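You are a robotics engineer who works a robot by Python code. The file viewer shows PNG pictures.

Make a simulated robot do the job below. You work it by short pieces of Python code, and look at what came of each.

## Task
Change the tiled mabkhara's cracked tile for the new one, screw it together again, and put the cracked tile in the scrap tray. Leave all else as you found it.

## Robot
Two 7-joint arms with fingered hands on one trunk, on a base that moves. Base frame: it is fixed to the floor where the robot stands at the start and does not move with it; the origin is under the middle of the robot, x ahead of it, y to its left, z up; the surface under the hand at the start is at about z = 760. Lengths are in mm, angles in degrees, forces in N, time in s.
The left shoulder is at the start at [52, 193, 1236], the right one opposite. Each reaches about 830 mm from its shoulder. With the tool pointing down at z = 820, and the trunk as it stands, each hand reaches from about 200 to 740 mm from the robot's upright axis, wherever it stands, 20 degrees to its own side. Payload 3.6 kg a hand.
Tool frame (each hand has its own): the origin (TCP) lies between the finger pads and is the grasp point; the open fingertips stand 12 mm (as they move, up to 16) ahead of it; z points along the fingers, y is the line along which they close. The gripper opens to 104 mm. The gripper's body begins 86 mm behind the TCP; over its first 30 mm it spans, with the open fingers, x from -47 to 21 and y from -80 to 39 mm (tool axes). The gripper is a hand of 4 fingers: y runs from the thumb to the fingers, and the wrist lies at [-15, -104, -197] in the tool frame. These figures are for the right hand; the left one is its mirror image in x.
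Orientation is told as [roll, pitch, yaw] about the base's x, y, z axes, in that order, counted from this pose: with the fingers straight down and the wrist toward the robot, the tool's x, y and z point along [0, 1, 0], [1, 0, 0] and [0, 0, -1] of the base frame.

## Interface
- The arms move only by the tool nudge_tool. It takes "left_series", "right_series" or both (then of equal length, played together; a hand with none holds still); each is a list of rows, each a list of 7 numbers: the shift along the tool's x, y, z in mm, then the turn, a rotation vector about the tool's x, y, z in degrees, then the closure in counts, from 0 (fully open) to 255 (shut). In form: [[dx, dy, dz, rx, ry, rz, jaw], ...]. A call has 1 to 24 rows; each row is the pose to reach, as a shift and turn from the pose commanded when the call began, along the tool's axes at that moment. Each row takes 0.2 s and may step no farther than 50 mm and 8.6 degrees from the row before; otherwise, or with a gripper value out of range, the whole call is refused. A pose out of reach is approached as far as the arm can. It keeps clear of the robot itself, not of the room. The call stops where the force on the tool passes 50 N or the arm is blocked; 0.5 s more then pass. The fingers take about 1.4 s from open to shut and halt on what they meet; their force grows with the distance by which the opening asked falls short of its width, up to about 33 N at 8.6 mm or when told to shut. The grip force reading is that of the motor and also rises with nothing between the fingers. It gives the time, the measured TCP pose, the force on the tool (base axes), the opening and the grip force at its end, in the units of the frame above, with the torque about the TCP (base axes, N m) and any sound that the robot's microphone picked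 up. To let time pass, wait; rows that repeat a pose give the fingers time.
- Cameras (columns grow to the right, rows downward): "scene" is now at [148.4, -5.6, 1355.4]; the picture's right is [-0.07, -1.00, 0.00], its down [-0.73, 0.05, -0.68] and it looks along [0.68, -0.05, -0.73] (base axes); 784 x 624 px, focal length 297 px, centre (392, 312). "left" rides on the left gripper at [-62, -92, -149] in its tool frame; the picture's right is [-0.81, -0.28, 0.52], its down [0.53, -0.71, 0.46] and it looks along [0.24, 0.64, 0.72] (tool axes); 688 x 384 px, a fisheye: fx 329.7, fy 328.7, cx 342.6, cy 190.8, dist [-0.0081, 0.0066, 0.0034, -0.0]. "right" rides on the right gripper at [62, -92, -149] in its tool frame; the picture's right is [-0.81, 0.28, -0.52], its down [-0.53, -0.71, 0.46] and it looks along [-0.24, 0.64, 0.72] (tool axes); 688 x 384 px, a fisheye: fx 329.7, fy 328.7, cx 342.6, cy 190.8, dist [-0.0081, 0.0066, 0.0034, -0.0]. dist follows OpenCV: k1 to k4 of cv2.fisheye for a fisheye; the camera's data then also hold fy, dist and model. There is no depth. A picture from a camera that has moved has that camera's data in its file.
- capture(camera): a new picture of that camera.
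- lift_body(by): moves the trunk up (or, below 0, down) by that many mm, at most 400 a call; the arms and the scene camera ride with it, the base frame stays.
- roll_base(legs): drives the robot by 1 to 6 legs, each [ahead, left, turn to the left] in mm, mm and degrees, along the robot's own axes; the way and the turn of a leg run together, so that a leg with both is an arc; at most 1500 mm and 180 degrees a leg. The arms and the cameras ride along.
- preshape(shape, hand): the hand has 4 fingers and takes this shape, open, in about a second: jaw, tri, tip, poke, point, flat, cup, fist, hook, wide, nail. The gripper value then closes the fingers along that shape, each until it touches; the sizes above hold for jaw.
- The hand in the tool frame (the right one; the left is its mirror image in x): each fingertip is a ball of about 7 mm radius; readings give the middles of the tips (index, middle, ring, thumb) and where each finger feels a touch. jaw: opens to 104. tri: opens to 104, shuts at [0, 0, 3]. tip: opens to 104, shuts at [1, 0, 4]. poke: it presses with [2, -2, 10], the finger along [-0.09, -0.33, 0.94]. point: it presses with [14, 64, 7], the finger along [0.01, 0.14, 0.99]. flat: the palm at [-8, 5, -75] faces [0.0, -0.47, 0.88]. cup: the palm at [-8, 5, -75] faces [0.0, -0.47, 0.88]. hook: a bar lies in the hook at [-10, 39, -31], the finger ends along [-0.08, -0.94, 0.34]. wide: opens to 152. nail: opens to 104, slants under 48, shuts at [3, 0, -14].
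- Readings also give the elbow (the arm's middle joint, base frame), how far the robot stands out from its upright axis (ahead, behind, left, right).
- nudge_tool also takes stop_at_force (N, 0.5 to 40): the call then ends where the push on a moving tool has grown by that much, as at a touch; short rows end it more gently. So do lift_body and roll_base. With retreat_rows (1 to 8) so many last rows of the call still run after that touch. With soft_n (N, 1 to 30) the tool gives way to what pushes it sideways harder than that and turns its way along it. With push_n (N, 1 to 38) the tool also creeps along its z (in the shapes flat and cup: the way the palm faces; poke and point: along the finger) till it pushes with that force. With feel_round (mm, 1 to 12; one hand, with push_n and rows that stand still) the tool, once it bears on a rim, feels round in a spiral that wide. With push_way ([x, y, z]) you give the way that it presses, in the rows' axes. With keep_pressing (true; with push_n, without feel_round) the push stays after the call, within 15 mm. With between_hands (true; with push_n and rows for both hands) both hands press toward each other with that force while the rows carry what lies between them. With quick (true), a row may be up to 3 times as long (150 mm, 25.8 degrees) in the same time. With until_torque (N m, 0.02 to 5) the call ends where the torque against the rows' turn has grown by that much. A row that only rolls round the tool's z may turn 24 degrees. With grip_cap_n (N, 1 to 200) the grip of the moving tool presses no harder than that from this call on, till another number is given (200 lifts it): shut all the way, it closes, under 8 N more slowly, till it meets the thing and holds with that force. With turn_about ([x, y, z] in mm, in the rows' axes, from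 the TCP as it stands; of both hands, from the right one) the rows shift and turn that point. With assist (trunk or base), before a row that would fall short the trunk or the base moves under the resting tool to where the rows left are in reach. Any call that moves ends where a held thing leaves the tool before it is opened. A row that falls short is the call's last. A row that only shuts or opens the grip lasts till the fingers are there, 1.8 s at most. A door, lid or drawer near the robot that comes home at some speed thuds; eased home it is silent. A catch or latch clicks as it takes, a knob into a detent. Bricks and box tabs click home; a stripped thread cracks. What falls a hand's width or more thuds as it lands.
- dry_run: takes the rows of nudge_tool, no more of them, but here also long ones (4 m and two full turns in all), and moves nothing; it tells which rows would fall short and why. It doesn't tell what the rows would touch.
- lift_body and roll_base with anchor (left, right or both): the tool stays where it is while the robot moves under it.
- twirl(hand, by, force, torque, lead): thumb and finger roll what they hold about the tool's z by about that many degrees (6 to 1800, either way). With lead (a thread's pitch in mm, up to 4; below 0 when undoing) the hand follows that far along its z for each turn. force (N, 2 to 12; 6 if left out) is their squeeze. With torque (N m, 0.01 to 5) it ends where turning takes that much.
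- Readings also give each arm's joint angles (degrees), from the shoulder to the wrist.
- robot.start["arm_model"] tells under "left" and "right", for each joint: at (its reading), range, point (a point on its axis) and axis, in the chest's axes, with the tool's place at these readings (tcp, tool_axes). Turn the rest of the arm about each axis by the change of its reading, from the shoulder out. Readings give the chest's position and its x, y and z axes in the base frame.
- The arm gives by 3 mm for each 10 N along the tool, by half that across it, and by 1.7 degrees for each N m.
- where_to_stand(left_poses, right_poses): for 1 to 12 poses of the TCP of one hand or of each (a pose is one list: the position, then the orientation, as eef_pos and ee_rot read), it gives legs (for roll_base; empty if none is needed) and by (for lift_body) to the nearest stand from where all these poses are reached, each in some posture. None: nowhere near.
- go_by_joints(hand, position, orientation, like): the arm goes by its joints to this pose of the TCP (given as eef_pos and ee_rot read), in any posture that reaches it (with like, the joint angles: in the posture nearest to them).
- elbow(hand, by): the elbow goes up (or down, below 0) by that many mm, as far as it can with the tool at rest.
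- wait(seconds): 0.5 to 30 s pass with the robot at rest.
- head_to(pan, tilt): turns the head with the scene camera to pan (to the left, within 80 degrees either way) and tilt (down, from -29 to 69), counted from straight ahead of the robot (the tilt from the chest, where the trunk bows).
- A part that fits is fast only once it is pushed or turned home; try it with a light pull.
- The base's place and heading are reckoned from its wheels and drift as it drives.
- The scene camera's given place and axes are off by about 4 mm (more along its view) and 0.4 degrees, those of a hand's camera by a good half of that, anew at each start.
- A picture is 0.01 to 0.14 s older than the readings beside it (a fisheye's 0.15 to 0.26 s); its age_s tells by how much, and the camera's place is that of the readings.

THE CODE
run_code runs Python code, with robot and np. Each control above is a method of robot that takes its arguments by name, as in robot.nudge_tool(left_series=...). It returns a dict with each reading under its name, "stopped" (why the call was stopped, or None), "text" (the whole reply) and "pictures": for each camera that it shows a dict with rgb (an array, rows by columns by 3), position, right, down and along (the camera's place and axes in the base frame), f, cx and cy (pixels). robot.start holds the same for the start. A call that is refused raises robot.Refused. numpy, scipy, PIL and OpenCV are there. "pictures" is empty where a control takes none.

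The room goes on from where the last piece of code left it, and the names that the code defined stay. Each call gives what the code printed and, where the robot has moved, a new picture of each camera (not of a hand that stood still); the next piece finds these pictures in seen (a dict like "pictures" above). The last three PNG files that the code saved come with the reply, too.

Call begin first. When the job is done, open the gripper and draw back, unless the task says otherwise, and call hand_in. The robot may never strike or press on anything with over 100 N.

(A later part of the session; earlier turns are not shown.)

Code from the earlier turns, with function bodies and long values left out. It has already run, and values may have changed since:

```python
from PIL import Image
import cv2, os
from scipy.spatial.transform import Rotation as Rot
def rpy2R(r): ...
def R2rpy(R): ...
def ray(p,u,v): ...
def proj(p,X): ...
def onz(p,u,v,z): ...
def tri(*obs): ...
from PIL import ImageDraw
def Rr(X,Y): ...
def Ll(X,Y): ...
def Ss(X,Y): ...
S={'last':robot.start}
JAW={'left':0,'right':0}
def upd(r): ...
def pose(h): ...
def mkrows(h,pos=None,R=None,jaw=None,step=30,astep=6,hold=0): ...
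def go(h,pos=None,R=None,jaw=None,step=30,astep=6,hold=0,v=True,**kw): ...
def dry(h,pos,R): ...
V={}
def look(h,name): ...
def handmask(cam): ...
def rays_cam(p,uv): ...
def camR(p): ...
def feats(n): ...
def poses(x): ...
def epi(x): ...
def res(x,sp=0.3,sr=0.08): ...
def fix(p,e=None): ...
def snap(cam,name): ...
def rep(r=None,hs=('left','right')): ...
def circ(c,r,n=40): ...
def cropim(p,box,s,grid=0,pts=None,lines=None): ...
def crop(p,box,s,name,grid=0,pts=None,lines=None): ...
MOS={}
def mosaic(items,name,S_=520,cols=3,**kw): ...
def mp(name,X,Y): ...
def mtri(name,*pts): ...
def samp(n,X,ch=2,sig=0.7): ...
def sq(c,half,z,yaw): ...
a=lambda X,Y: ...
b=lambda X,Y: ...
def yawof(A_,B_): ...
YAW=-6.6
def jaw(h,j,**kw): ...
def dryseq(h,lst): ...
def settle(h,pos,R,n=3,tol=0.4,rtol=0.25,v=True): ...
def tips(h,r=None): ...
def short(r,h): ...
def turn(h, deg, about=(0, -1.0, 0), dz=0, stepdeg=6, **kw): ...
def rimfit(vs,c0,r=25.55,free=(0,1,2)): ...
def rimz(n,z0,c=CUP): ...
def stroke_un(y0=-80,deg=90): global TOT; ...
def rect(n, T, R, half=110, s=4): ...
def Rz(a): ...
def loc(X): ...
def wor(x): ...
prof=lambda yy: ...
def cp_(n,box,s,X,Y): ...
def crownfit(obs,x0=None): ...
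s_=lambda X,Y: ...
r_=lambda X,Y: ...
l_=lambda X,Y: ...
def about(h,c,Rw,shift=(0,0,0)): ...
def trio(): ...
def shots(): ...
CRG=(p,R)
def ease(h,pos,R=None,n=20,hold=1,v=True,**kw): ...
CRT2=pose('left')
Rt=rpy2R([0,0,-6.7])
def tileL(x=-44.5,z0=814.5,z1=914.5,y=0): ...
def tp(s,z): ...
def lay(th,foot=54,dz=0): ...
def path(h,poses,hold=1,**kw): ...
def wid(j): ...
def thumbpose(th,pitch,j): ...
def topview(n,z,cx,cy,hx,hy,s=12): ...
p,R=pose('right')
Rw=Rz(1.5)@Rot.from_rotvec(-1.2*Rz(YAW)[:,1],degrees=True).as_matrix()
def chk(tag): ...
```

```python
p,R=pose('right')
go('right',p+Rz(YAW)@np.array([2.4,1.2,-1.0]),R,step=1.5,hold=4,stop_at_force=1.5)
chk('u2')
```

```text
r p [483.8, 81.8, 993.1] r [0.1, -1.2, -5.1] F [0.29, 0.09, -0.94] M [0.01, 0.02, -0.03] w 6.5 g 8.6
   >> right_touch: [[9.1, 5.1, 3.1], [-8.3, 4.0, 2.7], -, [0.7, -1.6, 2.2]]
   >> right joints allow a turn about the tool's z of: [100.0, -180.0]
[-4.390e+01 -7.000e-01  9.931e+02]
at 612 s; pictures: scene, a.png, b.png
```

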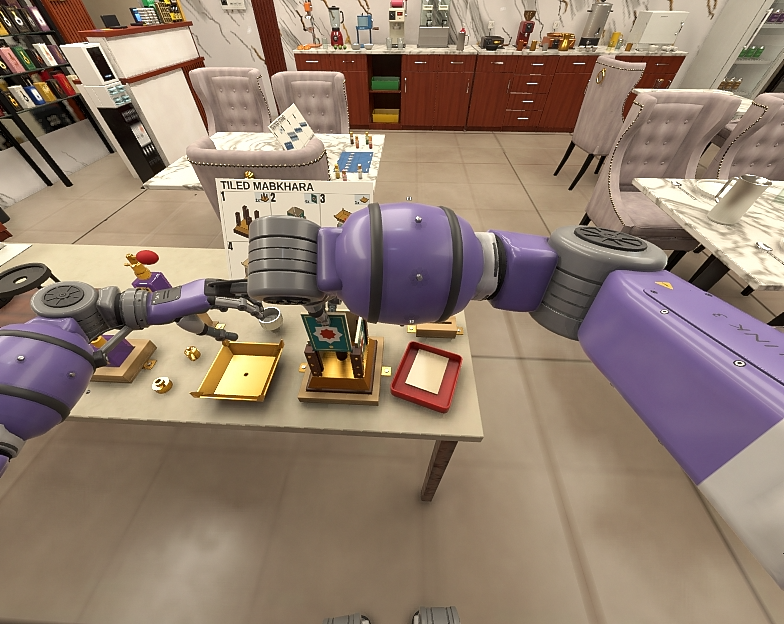

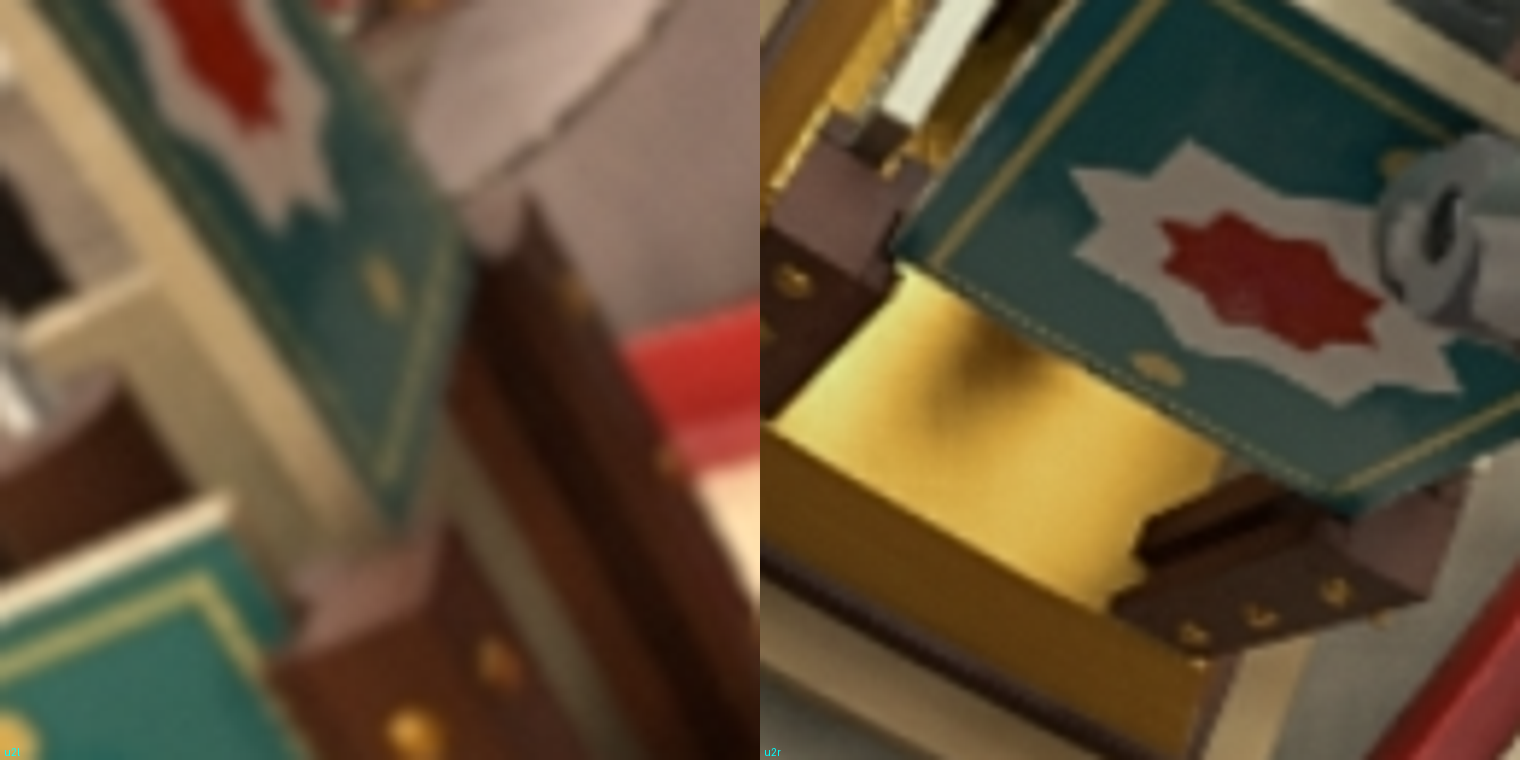

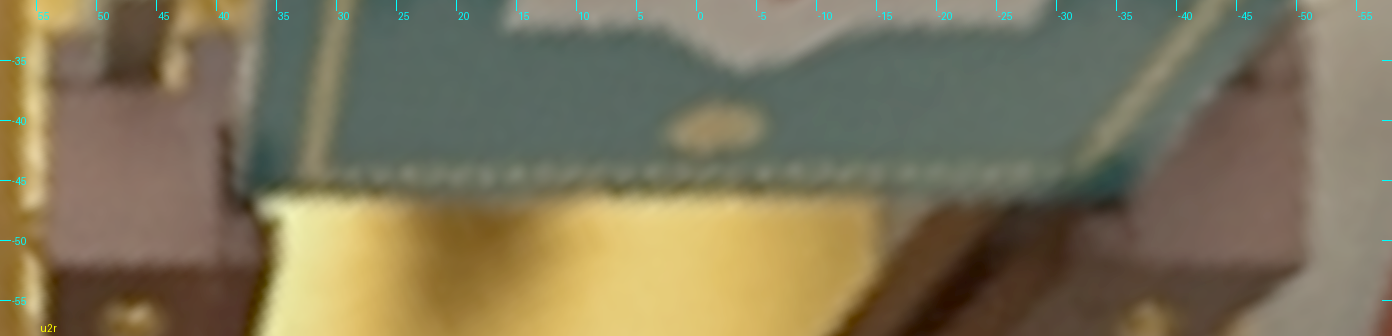

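```python
p,R=pose('right')
r=go('right',p+Rz(YAW)@np.array([0,0.6,-10]),R,step=0.8,hold=3,stop_at_force=1.5)
chk('u3'); rep(None,'right')
```

```text
r p [484.4, 80.1, 982.9] r [0.1, -1.2, -5.1] F [0.23, -0.15, -0.81] M [0.04, 0.0, 0.02] w 6.2 g 7.6
   >> right_touch: [[9.1, 5.1, 4.0], [-8.5, 4.3, 3.3], -, [-0.2, -1.5, 1.8]]
   >> right joints allow a turn about the tool's z of: [100.0, -170.0]
[-43.1  -2.3 982.9]
r p [484.4, 80.1, 982.9] r [0.1, -1.2, -5.1] F [0.03, -0.39, -0.66] M [0.0, -0.03, -0.02] w 5.8 g 7.8
   >> right_touch: [[8.9, 4.1, 4.3], [-9.2, 4.6, 2.4], -, [0.3, -1.8, 1.9]]
at 615 s; pictures: scene, right, a.png, b.png
```

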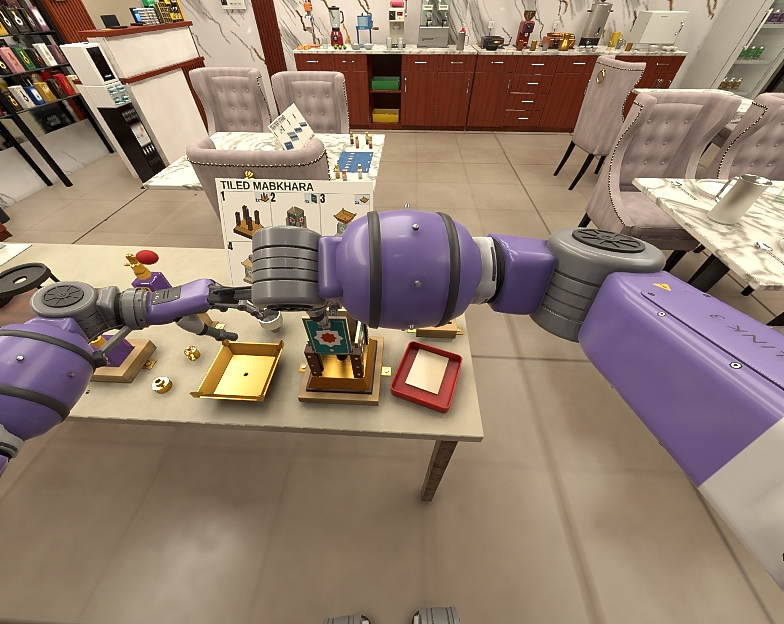

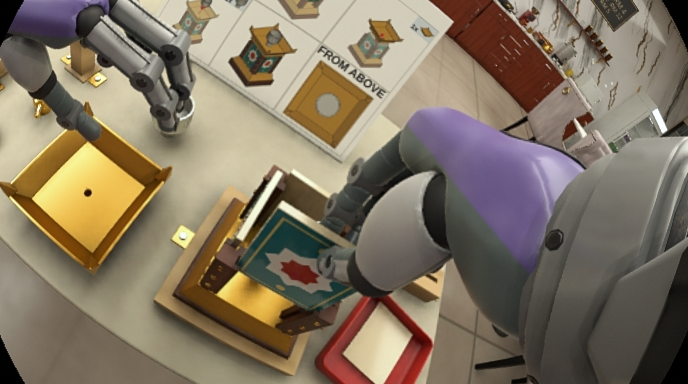

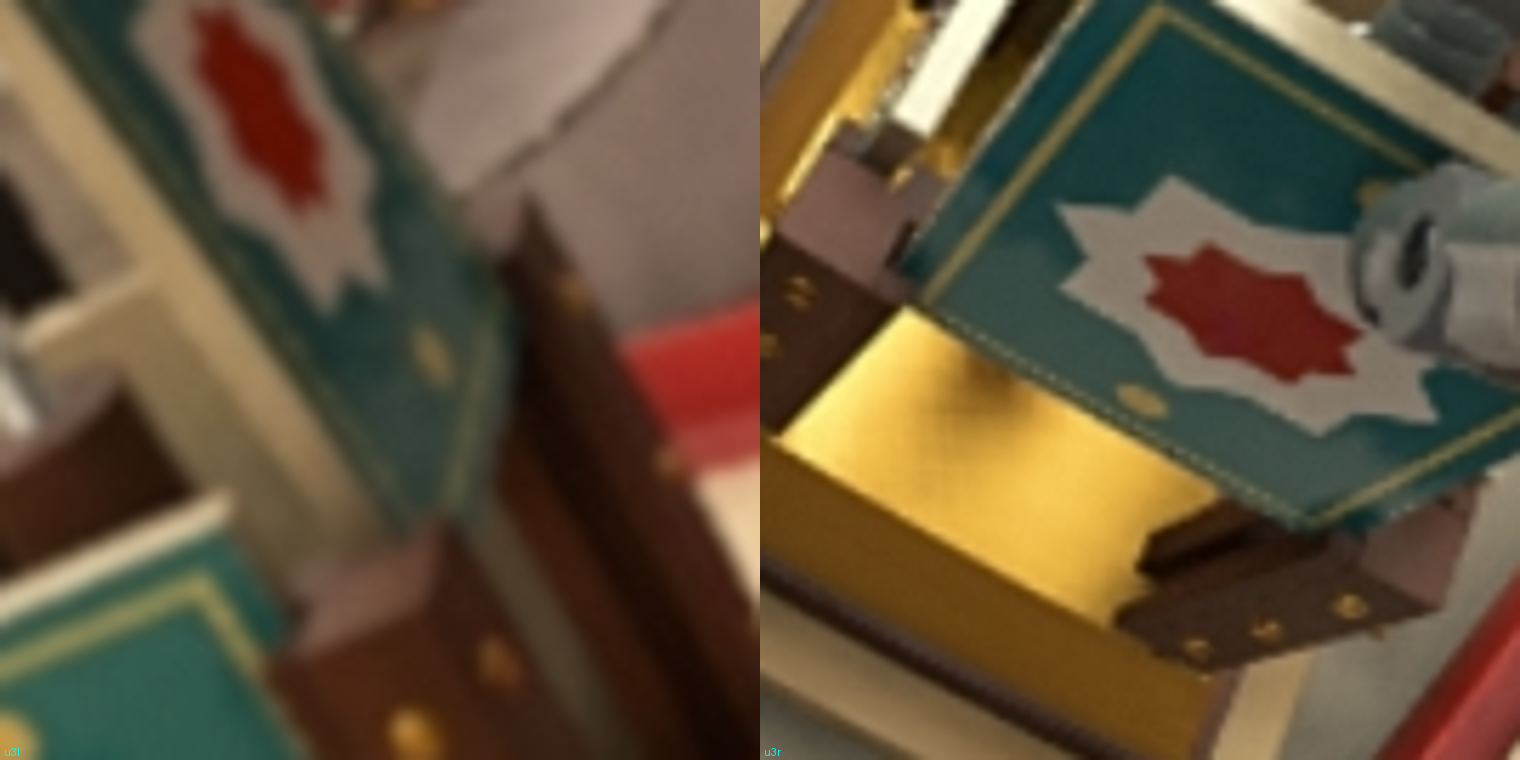

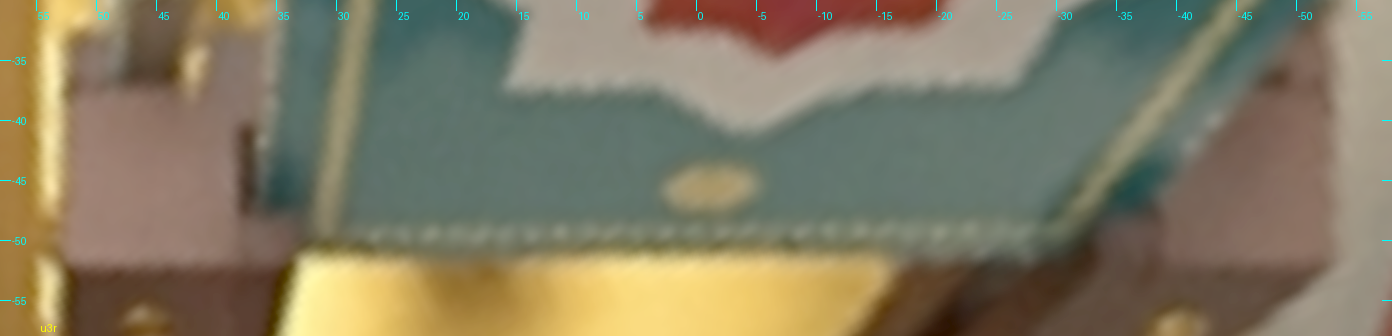

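```python
for z,xx,yy in ((960,-44.8,-2.6),(935,-45.6,-3),(915,-46.0,-3.3)):
    r=go('right',wor([xx,yy,z]),[0,-0.4,-5.8],step=2.5,hold=3,stop_at_force=2.5); print(loc(pose('right')[0]).round(1))
    if r['stopped']: break
if not r['stopped']:
    r=upd(robot.nudge_tool(right_series=[[0,0,0.7*(i+1),0,0,0,255] for i in range(18)],stop_at_force=2.5)); rep(r,'right')
    r=upd(robot.wait(seconds=0.6)); rep(r,'right')
look('left','u4l'); snap('right','u4r')
mosaic([('u4l',wor([-40,0,880]),85),('u4r',wor([-45,0,880]),75)],'a.png',S_=760,cols=2,lines=tileL(x=-45))
```

```text
r p [483.4, 82.5, 959.5] r [0.1, -0.7, -5.7] F [0.25, -0.18, -0.9] M [-0.01, 0.01, -0.02] w 5.7 g 7.6
   >> right_touch: [[9.4, 3.9, 2.9], [-9.0, 4.1, 3.3], -, [0.5, -2.2, 2.0]]
   >> right joints allow a turn about the tool's z of: [100.0, -170.0]
[-44.4  -0.  959.5]
r p [481.8, 78.6, 936.7] r [0.1, -0.2, -6.1] F [0.27, 0.41, -0.64] M [0.04, 0.02, -0.01] w 6.1 g 7.9
   >> right_touch: [[8.6, 4.2, 3.1], [-8.2, 2.9, 2.6], -, [-0.3, -2.0, 1.7]]
   >> right joints allow a turn about the tool's z of: [100.0, -170.0]
[-45.5  -4.1 936.7]
r p [481.0, 79.5, 914.3] r [-0.3, -0.2, -5.7] F [0.98, -0.16, -0.35] M [-0.01, -0.01, 0.02] w 6.1 g 8.0
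   >> right_touch: [[8.9, 4.1, 4.0], [-8.4, 4.2, 3.7], -, [0.3, -1.2, 2.1]]
   >> right joints allow a turn about the tool's z of: [90.0, -170.0]
[-46.4  -3.3 914.3]
r p [481.8, 79.5, 907.9] r [-0.3, -0.2, -5.6] F [1.7, -0.8, 1.5] M [-0.02, -0.02, 0.0] w 6.0 g 7.8
   >> right_touch: [[8.9, 3.5, 4.7], [-7.8, 3.0, 3.1], -, [0.1, -1.7, 2.1]]
   >> right joints allow a turn about the tool's z of: [90.0, -160.0]
   >> stopped in row 12 (right hand): the force on the tool changed by as much as was asked; the commanded pose now lies on the row's line, as far along as the tool got
r p [481.9, 79.5, 907.9] r [-0.3, -0.2, -5.6] F [1.1, -0.44, 1.04] M [0.0, -0.01, -0.01] w 6.0 g 8.7
   >> right_touch: [[8.2, 4.0, 3.4], [-7.7, 3.9, 2.7], -, [-0.4, -1.5, 2.0]]
at 628 s; pictures: scene, right, a.png
```

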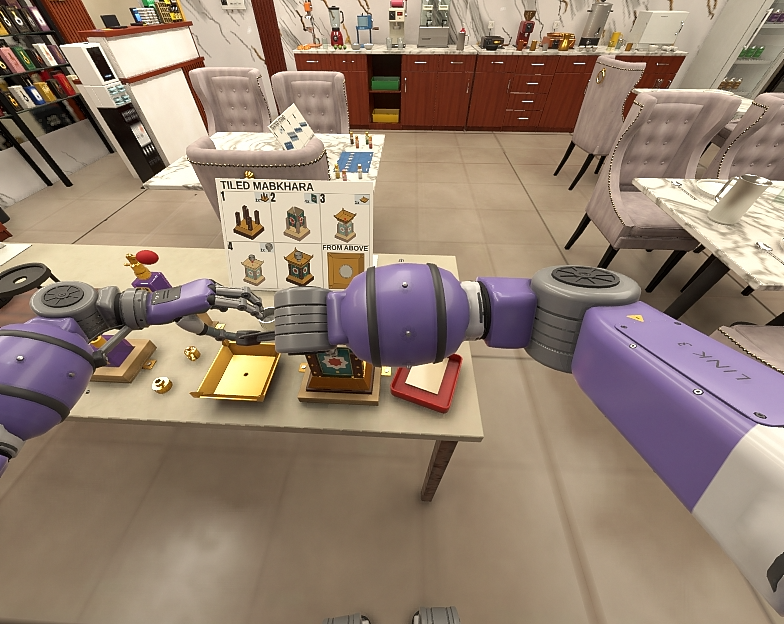

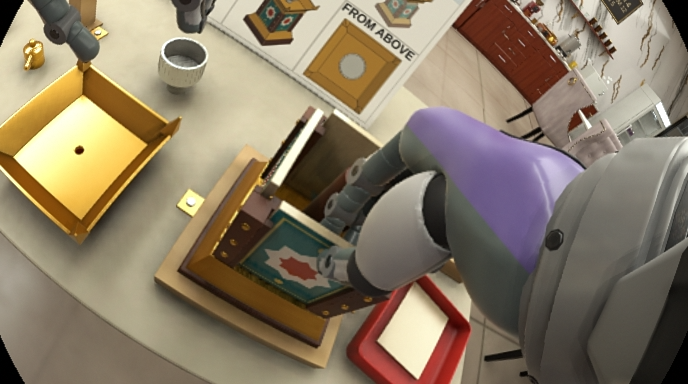

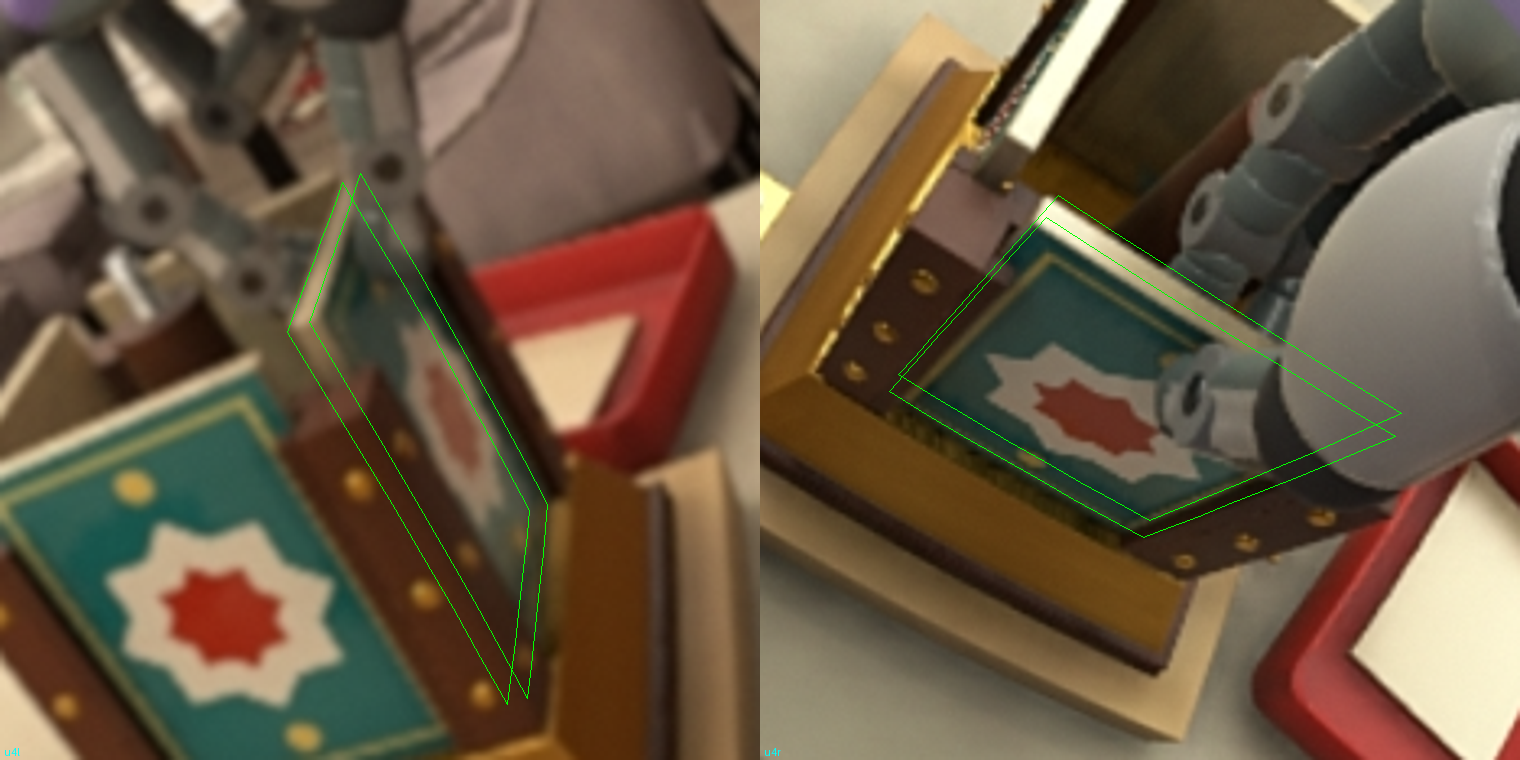

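```python
p,R=pose('right')
go('right',p+Rz(YAW)@np.array([0.6,0,0.2]),R,hold=1)
r=upd(robot.nudge_tool(right_series=[[0,0,0,0,0,0,j] for j in (245,235,226,226,226)])); JAW['right']=226; rep(r,'right')
p,R=pose('right')
go('right',p+[0,0,30],R,step=2.5,stop_at_force=2.5)
go('right',p+[0,0,65],R,step=10)
go('right',[470,-60,975],[0,-10,0],step=20,hold=2); look('right','v0')
go('right',[410,-60,950],[0,-30,-10],step=20,hold=2); look('right','v1'); snap('left','v1l')
mosaic([('v0',wor([-20,0,880]),90),('v1',wor([-20,0,880]),90)],'a.png',S_=760,cols=2,lines=[tileL(x=-45)[0]])
```

```text
r p [481.9, 79.5, 908.0] r [-0.3, -0.2, -5.5] F [-0.1, -0.3, 1.0] M [0.02, -0.09, 0.0] w 6.0 g 8.4
   >> right_touch: [[9.3, 3.5, 3.6], [-8.3, 3.9, 3.2], -, [0.0, -2.0, 2.0]]
   >> right joints allow a turn about the tool's z of: [90.0, -160.0]
r p [481.8, 79.6, 907.9] r [-0.3, -0.2, -5.7] F [0.26, -0.05, 0.42] M [-0.04, 0.02, 0.0] w 10.6 g 0.0
   >> right joints allow a turn about the tool's z of: [90.0, -160.0]
r p [481.4, 79.7, 938.3] r [-0.3, -0.2, -5.7] F [0.4, 0.0, 0.2] M [-0.02, 0.02, 0.0] w 10.7 g 0.0
   >> right joints allow a turn about the tool's z of: [100.0, -170.0]
r p [480.2, 78.3, 972.5] r [-0.4, -0.1, -5.7] F [-0.5, 0.5, -1.2] M [0.03, -0.01, -0.01] w 10.7 g 0.0
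   >> right joints allow a turn about the tool's z of: [100.0, -180.0]
r p [472.1, -58.6, 974.7] r [0.3, -10.3, 0.0] F [-0.35, 0.22, -0.09] M [-0.03, 0.0, -0.02] w 10.7 g 0.1
   >> right joints allow a turn about the tool's z of: [80.0, -250.0]
r p [407.8, -60.9, 949.5] r [-0.2, -30.0, -9.7] F [0.38, -0.37, 1.19] M [-0.01, 0.03, -0.02] w 10.7 g 0.0
   >> right joints allow a turn about the tool's z of: [70.0, -310.0]
at 639 s; pictures: scene, right, a.png
```

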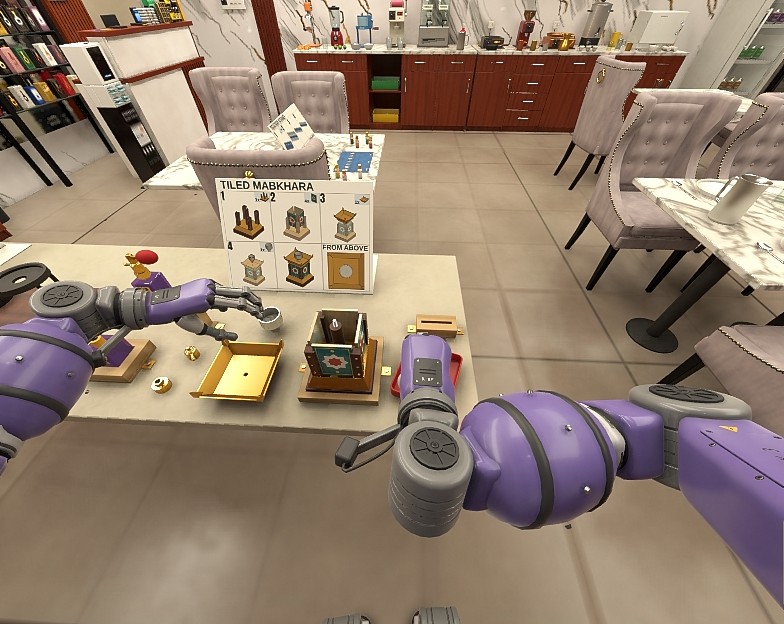

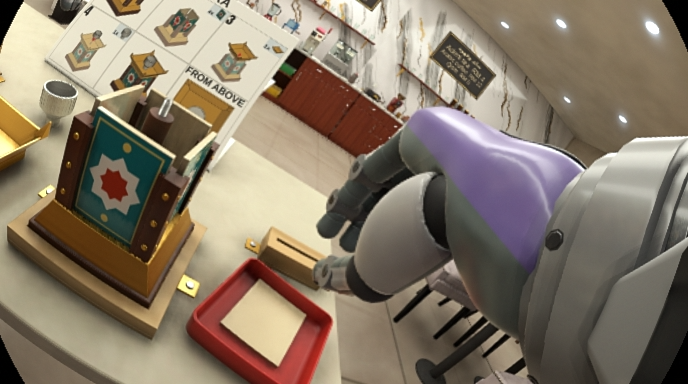

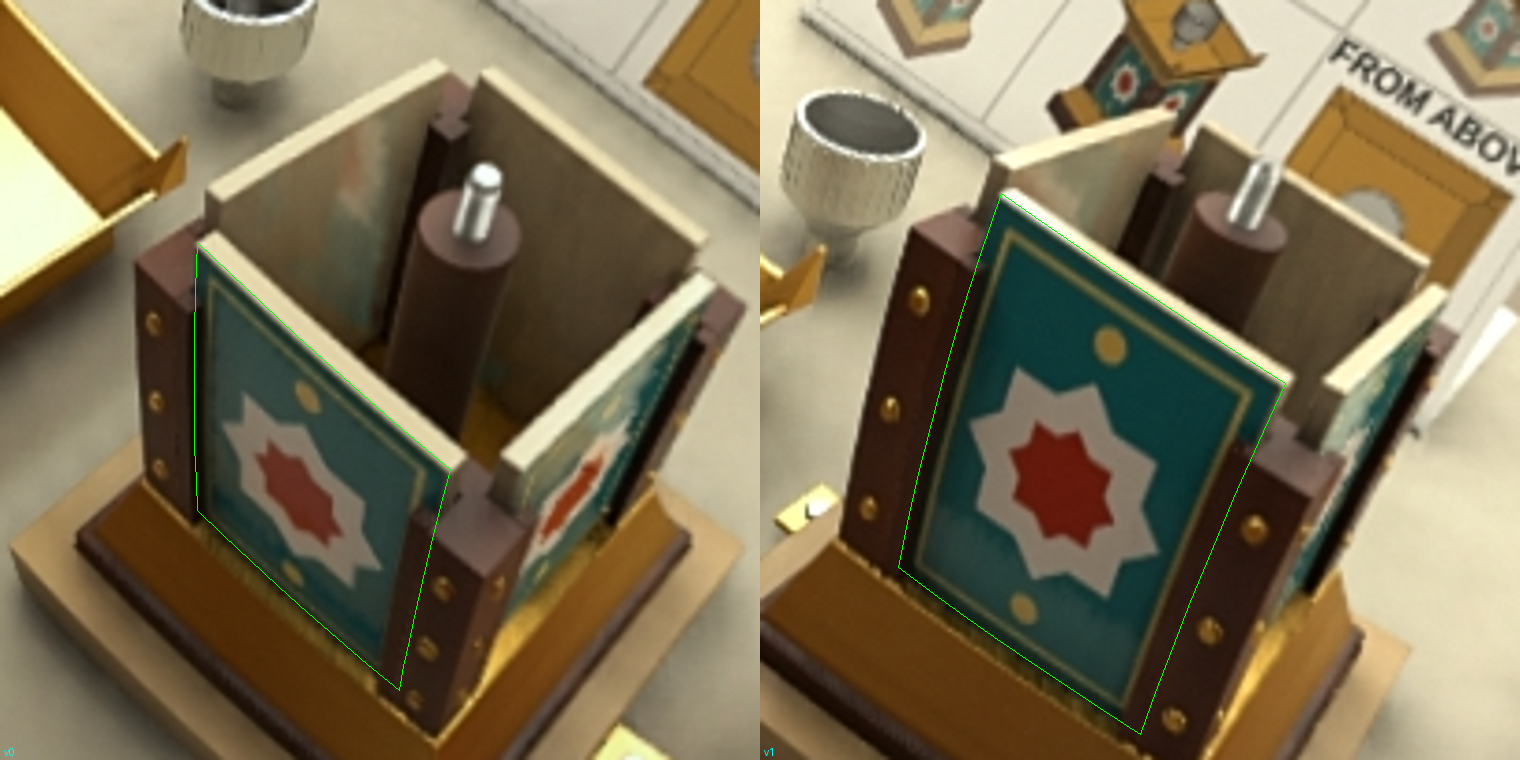

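```python
go('right',[440,-110,975],[0,-30,20],step=20)
go('right',[500,-110,965],[0,-38,70],step=20,jaw=90,hold=1); print(S['last']['right_joint angles'])
go('left',[480,280,945],[0,-38,-40],step=20,jaw=215); print(S['last']['left_joint angles'])
go('left',[440,305,920],[0,-42,-8],step=20); print(S['last']['left_joint angles'])
p,R=CRT2; u=Rz(YAW)@np.array([-0.6,0,0.8])
go('left',p+45*u,R,step=15,hold=2); print(S['last']['left_joint angles'])
dryseq('left',[(p,R),(p+[0,0,20],[0,-56,YAW]),(p+[0,0,45],[0,-68,YAW]),([462,305,900],[0,-68,YAW]),([462,305,985],[0,-68,YAW]),([467,190,985],[0,-68,YAW]),([468,85,985],[0,-68,YAW]),([468,85,930],[0,-68,YAW]),([468,85,930],[0,-48,YAW])])
look('left','cr0'); snap('scene','cr0s')
mosaic([(n,[518,298,785],110) for n in ('u4r','u0r','m3','cr0')],'a.png',S_=700,cols=2)
```

```text
r p [442.7, -109.7, 975.0] r [-0.1, -30.0, 19.9] F [-0.8, 1.5, 0.2] M [0.02, 0.03, 0.0] w 10.7 g 0.1
   >> right joints allow a turn about the tool's z of: [60.0, -60.0]
r p [497.7, -109.7, 965.0] r [0.3, -38.0, 70.3] F [0.2, 0.1, -0.1] M [-0.02, 0.04, 0.0] w 68.4 g 0.1
   >> right joints allow a turn about the tool's z of: [190.0, -360.0]
[86.7, 60.5, -90.0, 95.9, -11.1, 31.3, 76.4]
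l p [478.2, 281.2, 943.5] r [0.0, -37.9, -40.2] F [-0.5, -0.1, 0.5] M [-0.01, -0.03, -0.01] w 15.0 g 0.1
   >> left joints allow a turn about the tool's z of: [260.0, -20.0]
[10.0, 53.9, 4.5, 104.6, -65.1, 34.6, 114.6]
l p [440.9, 303.2, 922.8] r [-0.2, -42.1, -7.6] F [-0.1, -0.4, 0.1] M [-0.05, 0.01, -0.02] w 15.5 g 0.1
   >> left joints allow a turn about the tool's z of: [140.0, -160.0]
[-12.1, 70.9, -8.1, 123.5, -58.9, -31.1, 118.1]
l p [432.6, 309.6, 817.5] r [0.5, -45.9, -7.2] F [0.38, 0.48, -0.4] M [-0.02, 0.01, 0.0] w 15.5 g 0.0
   >> left joints allow a turn about the tool's z of: [70.0, -320.0]
[-1.8, 52.9, -20.9, 101.7, -100.0, -29.2, 145.0]
every row is in reach
left fingertips at the last pose, as now bent (base frame): [[481.0, 74.0, 938.0], [482.0, 92.0, 939.0], [426.0, 115.0, 962.0], [461.0, 86.0, 916.0]]
at 648 s; pictures: scene, right, left, a.png
```

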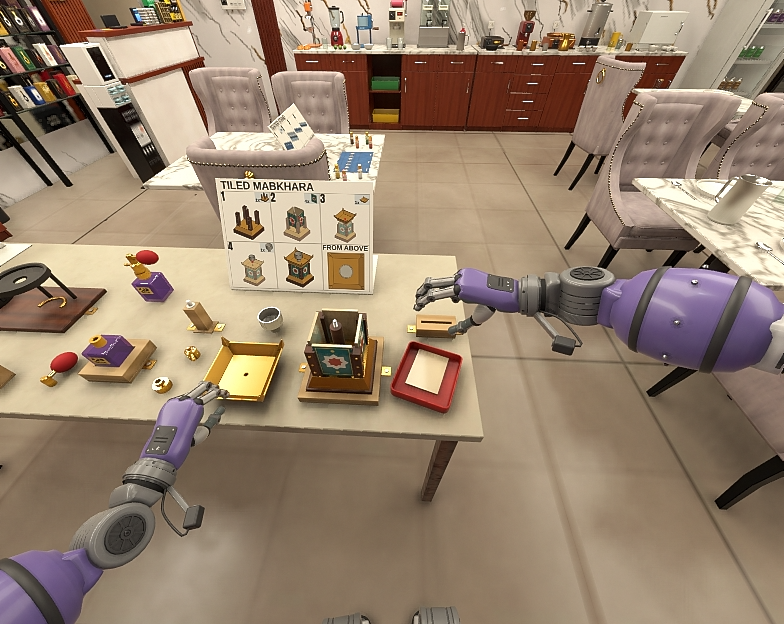

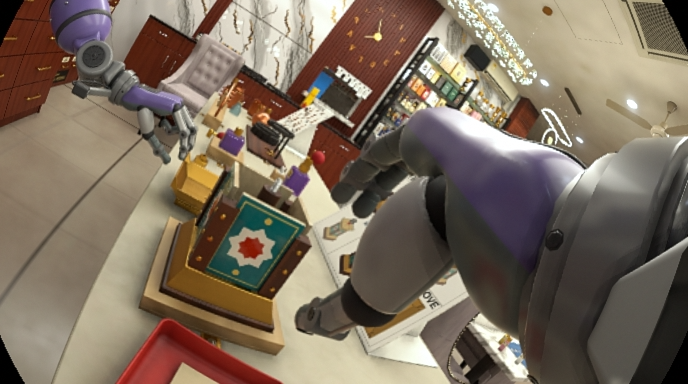

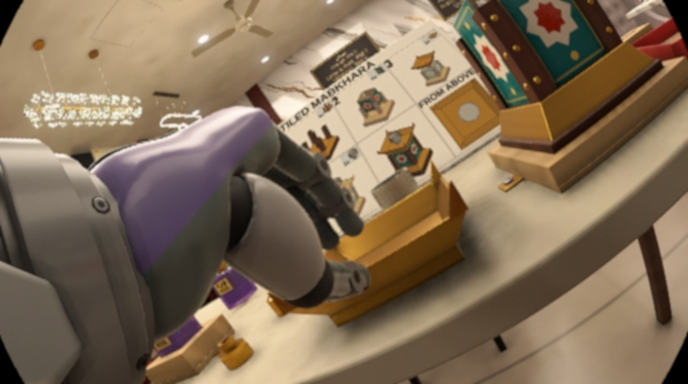

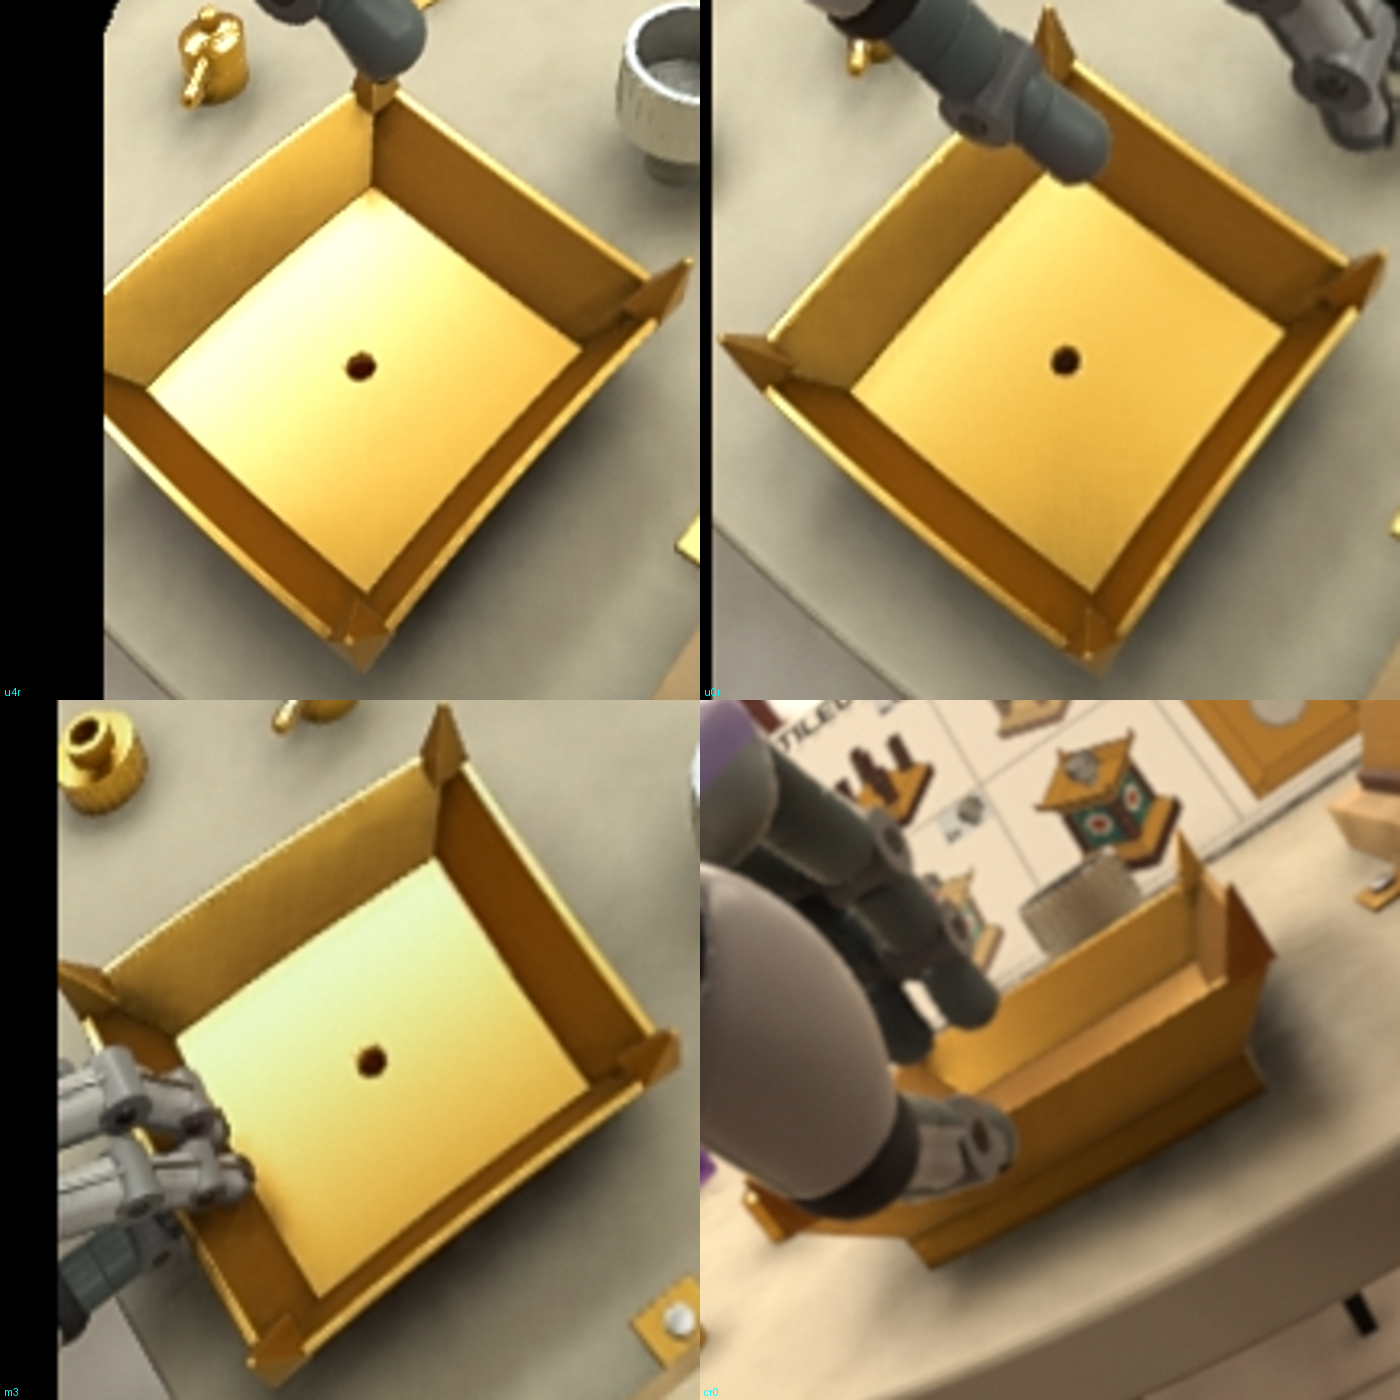

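```python
def mq(name,X,Y):
    info,S_,cols=MOS[name]; n,box,s=info[int(Y//S_)*cols+int(X//S_)]
    return (n,box[0]+(X%S_)/s-.5,box[1]+(Y%S_)/s-.5)
m=lambda X,Y:mq('a.png',X,Y)
xc=crownfit([('flFL',m(372,187)),('flFR',m(582,350)),('flNR',m(367,594)),('flNL',m(148,388)),('hole',m(361,366)),('spFR',m(690,260)),
 ('flFR',m(1285,333)),('flNR',m(1091,596)),('flNL',m(850,393)),('hole',m(1066,360)),('spNL',m(722,338)),('spFL',m(1049,7)),('spFR',m(1384,256)),
 ('spNR',m(1231,885)),('spFR',m(1180,833)),('sbNR',m(1265,1088)),('sbNL',m(931,1268))],np.array([518,298,773,0,0,-7.]))
Rc_=Rz(xc[5]); print((CRT2[0]-xc[:3])@Rc_, (CRG[0]-wor([0,0,921.5]))@Rz(YAW))
r=upd(robot.elbow(hand='right',by=-120)); print(r['right_elbow'],r['right_joint angles']); rep(r,'right')
```

```text
crown [ 5.213e+02  2.985e+02  7.732e+02  6.000e-01  2.000e-01 -6.800e+00] res [0.2 0.3 1.  0.2 0.5 1.3 0.4 0.8 0.2 0.6 0.4 0.4 0.3 0.4 0.9 1.1 2. ]
[-61.36611803  -0.17642342   9.06136045] [-59.02031028   1.12382154   8.        ]
[175.0, -408.7, 1041.4] [46.7, 45.9, -29.5, 96.1, -64.7, 50.0, 112.7]
r p [496.8, -108.6, 965.3] r [0.1, -38.0, 70.1] F [-0.1, 0.0, -0.6] M [0.01, 0.05, -0.02] w 68.4 g 0.0
at 650 s; pictures: scene
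```

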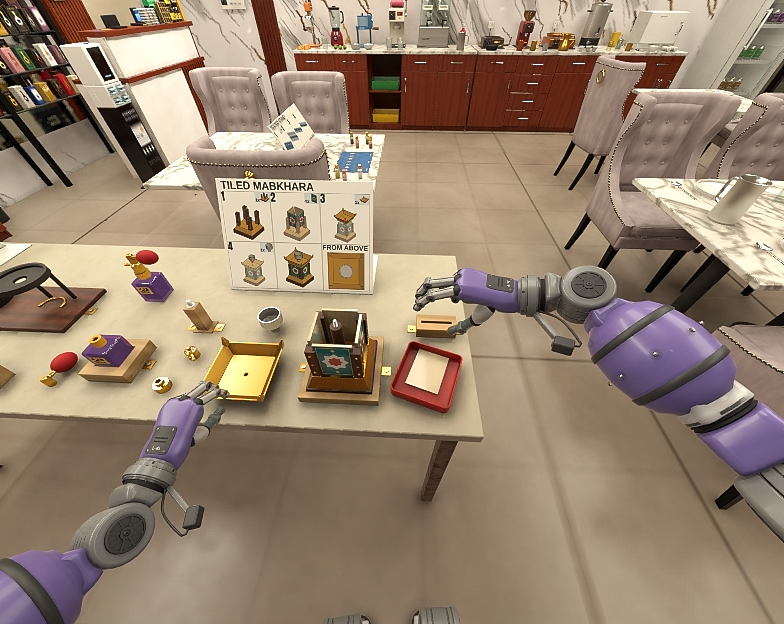

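```python
Pc=np.array([461.3,305.7,781.3]); Rc0=rpy2R([0,-48,-6.8])
r=go('left',Pc,Rc0,step=4,hold=2,stop_at_force=3)
settle('left',Pc,Rc0,n=2,tol=0.8,rtol=0.4)
r=upd(robot.nudge_tool(left_series=[[0,0,0,0,0,0,j] for j in (225,235,245,255,255,255,255)],grip_cap_n=10)); JAW['left']=255
rep(r,'left'); print(r['left_fingertips']); print(((tips('left')-xc[:3])@Rc_).round(1))
look('left','cr1')
Image.fromarray(np.hstack([np.array(cropim(V[n],(200,100,500,340),2.5)) for n in ('lc5','cr1')])).save('a.png')
```

```text
l p [461.8, 305.4, 780.8] r [0.0, -48.1, -6.3] F [0.1, 0.26, 1.0] M [-0.01, 0.0, 0.01] w 17.0 g 0.0
   >> left_touch: [-, -, -, [-3.9, -18.3, 12.2]]
   >> left joints allow a turn about the tool's z of: [120.0, -320.0]
l p [462.1, 305.7, 781.5] r [-0.1, -48.1, -6.8] F [-0.66, 0.63, 2.76] M [-0.03, 0.03, -0.03] w 16.6 g 0.0
   >> left_touch: [-, -, -, [-4.6, -18.4, 12.0]]
   >> left joints allow a turn about the tool's z of: [110.0, -320.0]
l p [459.7, 306.0, 780.7] r [-0.1, -48.1, -6.8] F [-0.11, 0.02, 0.53] M [0.02, 0.0, 0.0] w 6.1 g 10.1
   >> left_touch: [[-8.8, 3.5, 1.6], [9.5, 3.0, 3.1], -, [-1.1, 0.5, 1.9]]
   >> left joints allow a turn about the tool's z of: [110.0, -320.0]
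[[-8.8, 7.4, 3.5], [9.3, 7.6, 2.7], [25.4, -5.0, -64.6], [-0.8, -4.5, 1.7]]
[[ -54.5   -8.7   10.6]
 [ -54.9    9.4   11.3]
 [-113.4   25.6   46.9]
 [ -63.8   -0.7    3. ]]
at 658 s; pictures: scene, left, a.png
```

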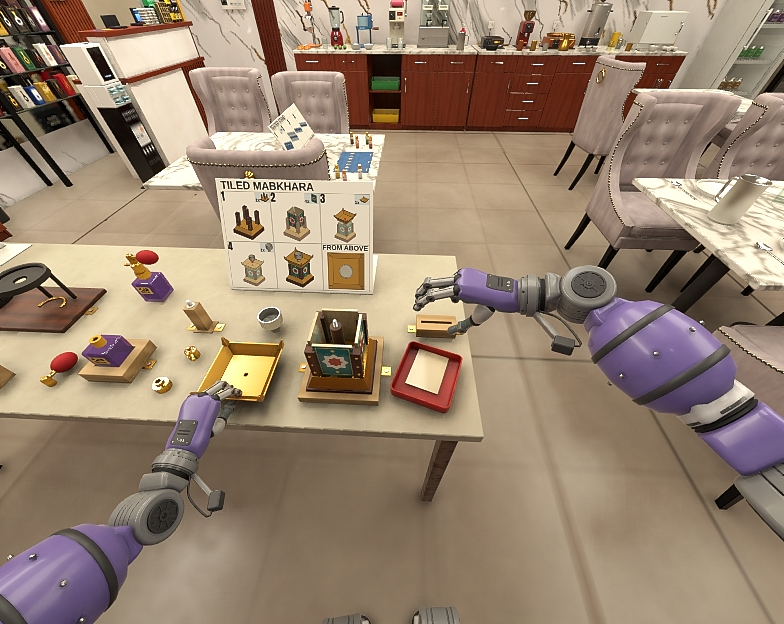

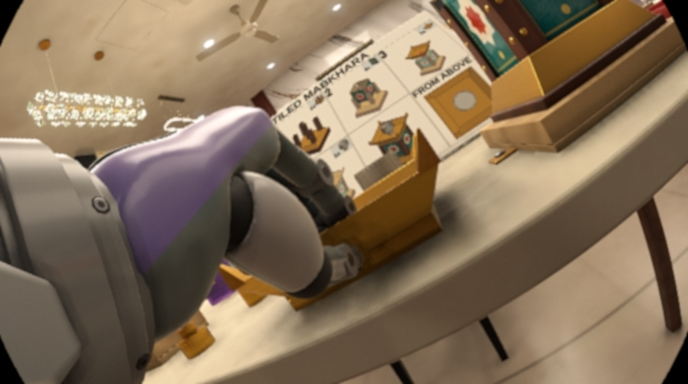

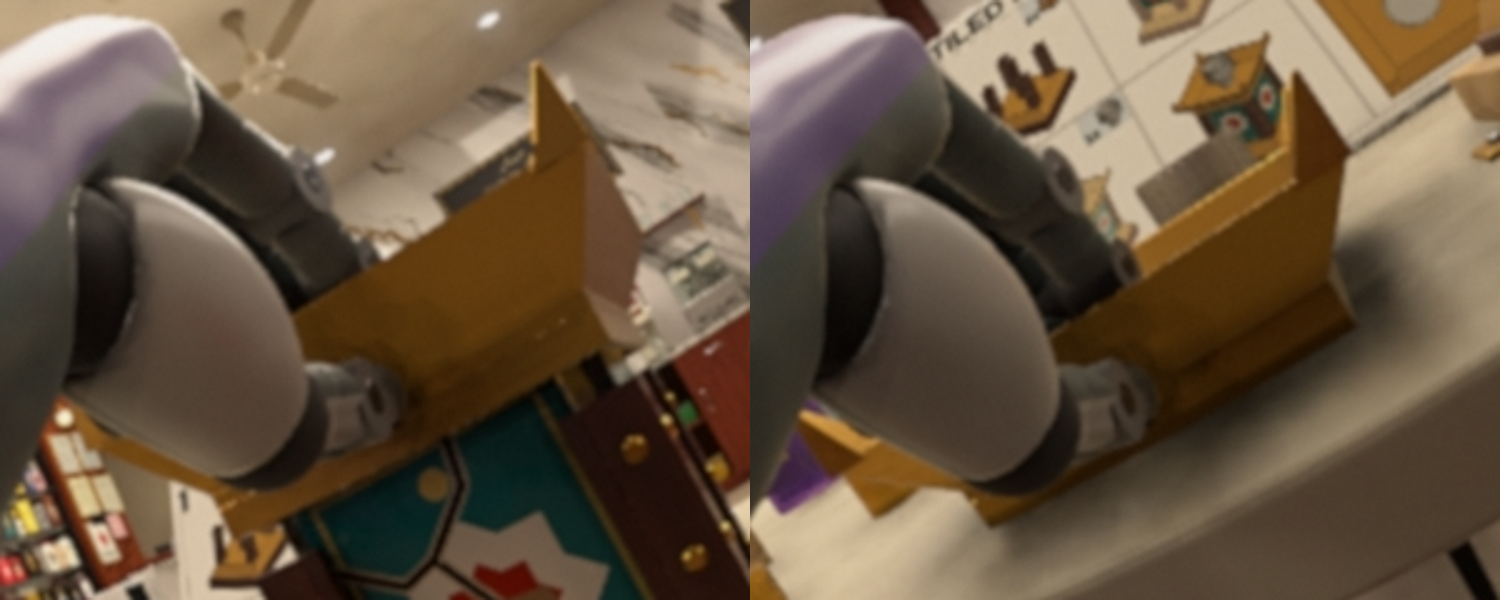

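```python
p,R=pose('left')
r=go('left',p+[1,0,10],[0,-53,-6.8],step=1.5,astep=1,stop_at_force=5)
r=go('left',p+[2,0,22],[0,-62,-6.8],step=1.5,astep=1,stop_at_force=5)
r=go('left',p+[2,0,38],[0,-68,-6.8],step=2,astep=1,hold=2,stop_at_force=5)
ims=[]
for k in range(3):
    r=upd(robot.wait(seconds=1.0)); print(r['clock'],r['left_mean force'],r['left_moment'],r['left_fingertips'],r['left_finger_force'],r['left_touch'])
    snap('left','cr2_%d'%k); ims.append(np.array(cropim(V['cr2_%d'%k],(260,100,500,340),2.2)))
Image.fromarray(np.hstack(ims)).save('a.png'); print(r['left_joint angles'])
```

```text
l p [462.9, 304.4, 789.3] r [0.3, -52.9, -7.1] F [-1.1, 0.6, -1.3] M [0.02, 0.04, -0.02] w 5.6 g 9.8
   >> left_touch: [[-9.0, 3.4, 2.3], [9.8, 2.6, 1.3], -, [-1.1, -0.4, 2.6]]
   >> left joints allow a turn about the tool's z of: [120.0, -260.0]
l p [463.0, 308.3, 803.4] r [0.2, -61.7, -7.4] F [0.2, 0.1, -1.6] M [0.04, 0.14, 0.0] w 5.5 g 9.4
   >> left_touch: [[-9.9, 11.5, -12.6], [9.2, 3.9, 0.8], -, [-1.0, -1.8, 5.3]]
   >> left joints allow a turn about the tool's z of: [220.0, -260.0]
l p [460.4, 304.7, 818.2] r [0.3, -68.0, -6.9] F [0.03, 0.17, -2.23] M [0.03, 0.1, 0.0] w 5.7 g 10.5
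   >> left_touch: [[-8.8, 11.1, -12.9], [8.4, 3.7, 1.4], -, [-0.5, -3.4, 4.2]]
   >> left joints allow a turn about the tool's z of: [190.0, -260.0]
665.9 [-0.13, 0.0, -2.52] [0.02, 0.11, 0.02] [[-8.0, 8.0, 3.4], [9.3, 9.2, 3.8], [24.9, -4.3, -64.9], [-1.4, -6.8, 3.0]] 10.0 [[-10.0, 10.6, -12.6], [8.3, 4.4, 1.6], None, [-0.9, -2.1, 5.0]]
666.9 [-0.16, -0.18, -2.37] [0.01, 0.16, 0.0] [[-8.0, 8.0, 3.4], [8.8, 7.8, 3.4], [24.9, -4.3, -64.9], [-1.4, -6.8, 3.0]] 9.7 [[-9.9, 11.3, -12.4], [9.1, 4.1, 1.9], None, [-0.9, -2.6, 4.3]]
667.9 [-0.39, -0.14, -2.13] [-0.02, 0.15, -0.06] [[-8.0, 8.0, 3.4], [8.6, 9.5, 3.8], [24.9, -4.3, -64.9], [-1.4, -6.8, 3.0]] 10.3 [[-9.0, 12.8, -12.5], [8.8, 3.3, 1.6], None, [-0.5, -1.9, 4.4]]
[13.8, 44.8, -36.3, 78.4, -124.0, -57.2, 167.2]
at 668 s; pictures: scene, left, a.png
```

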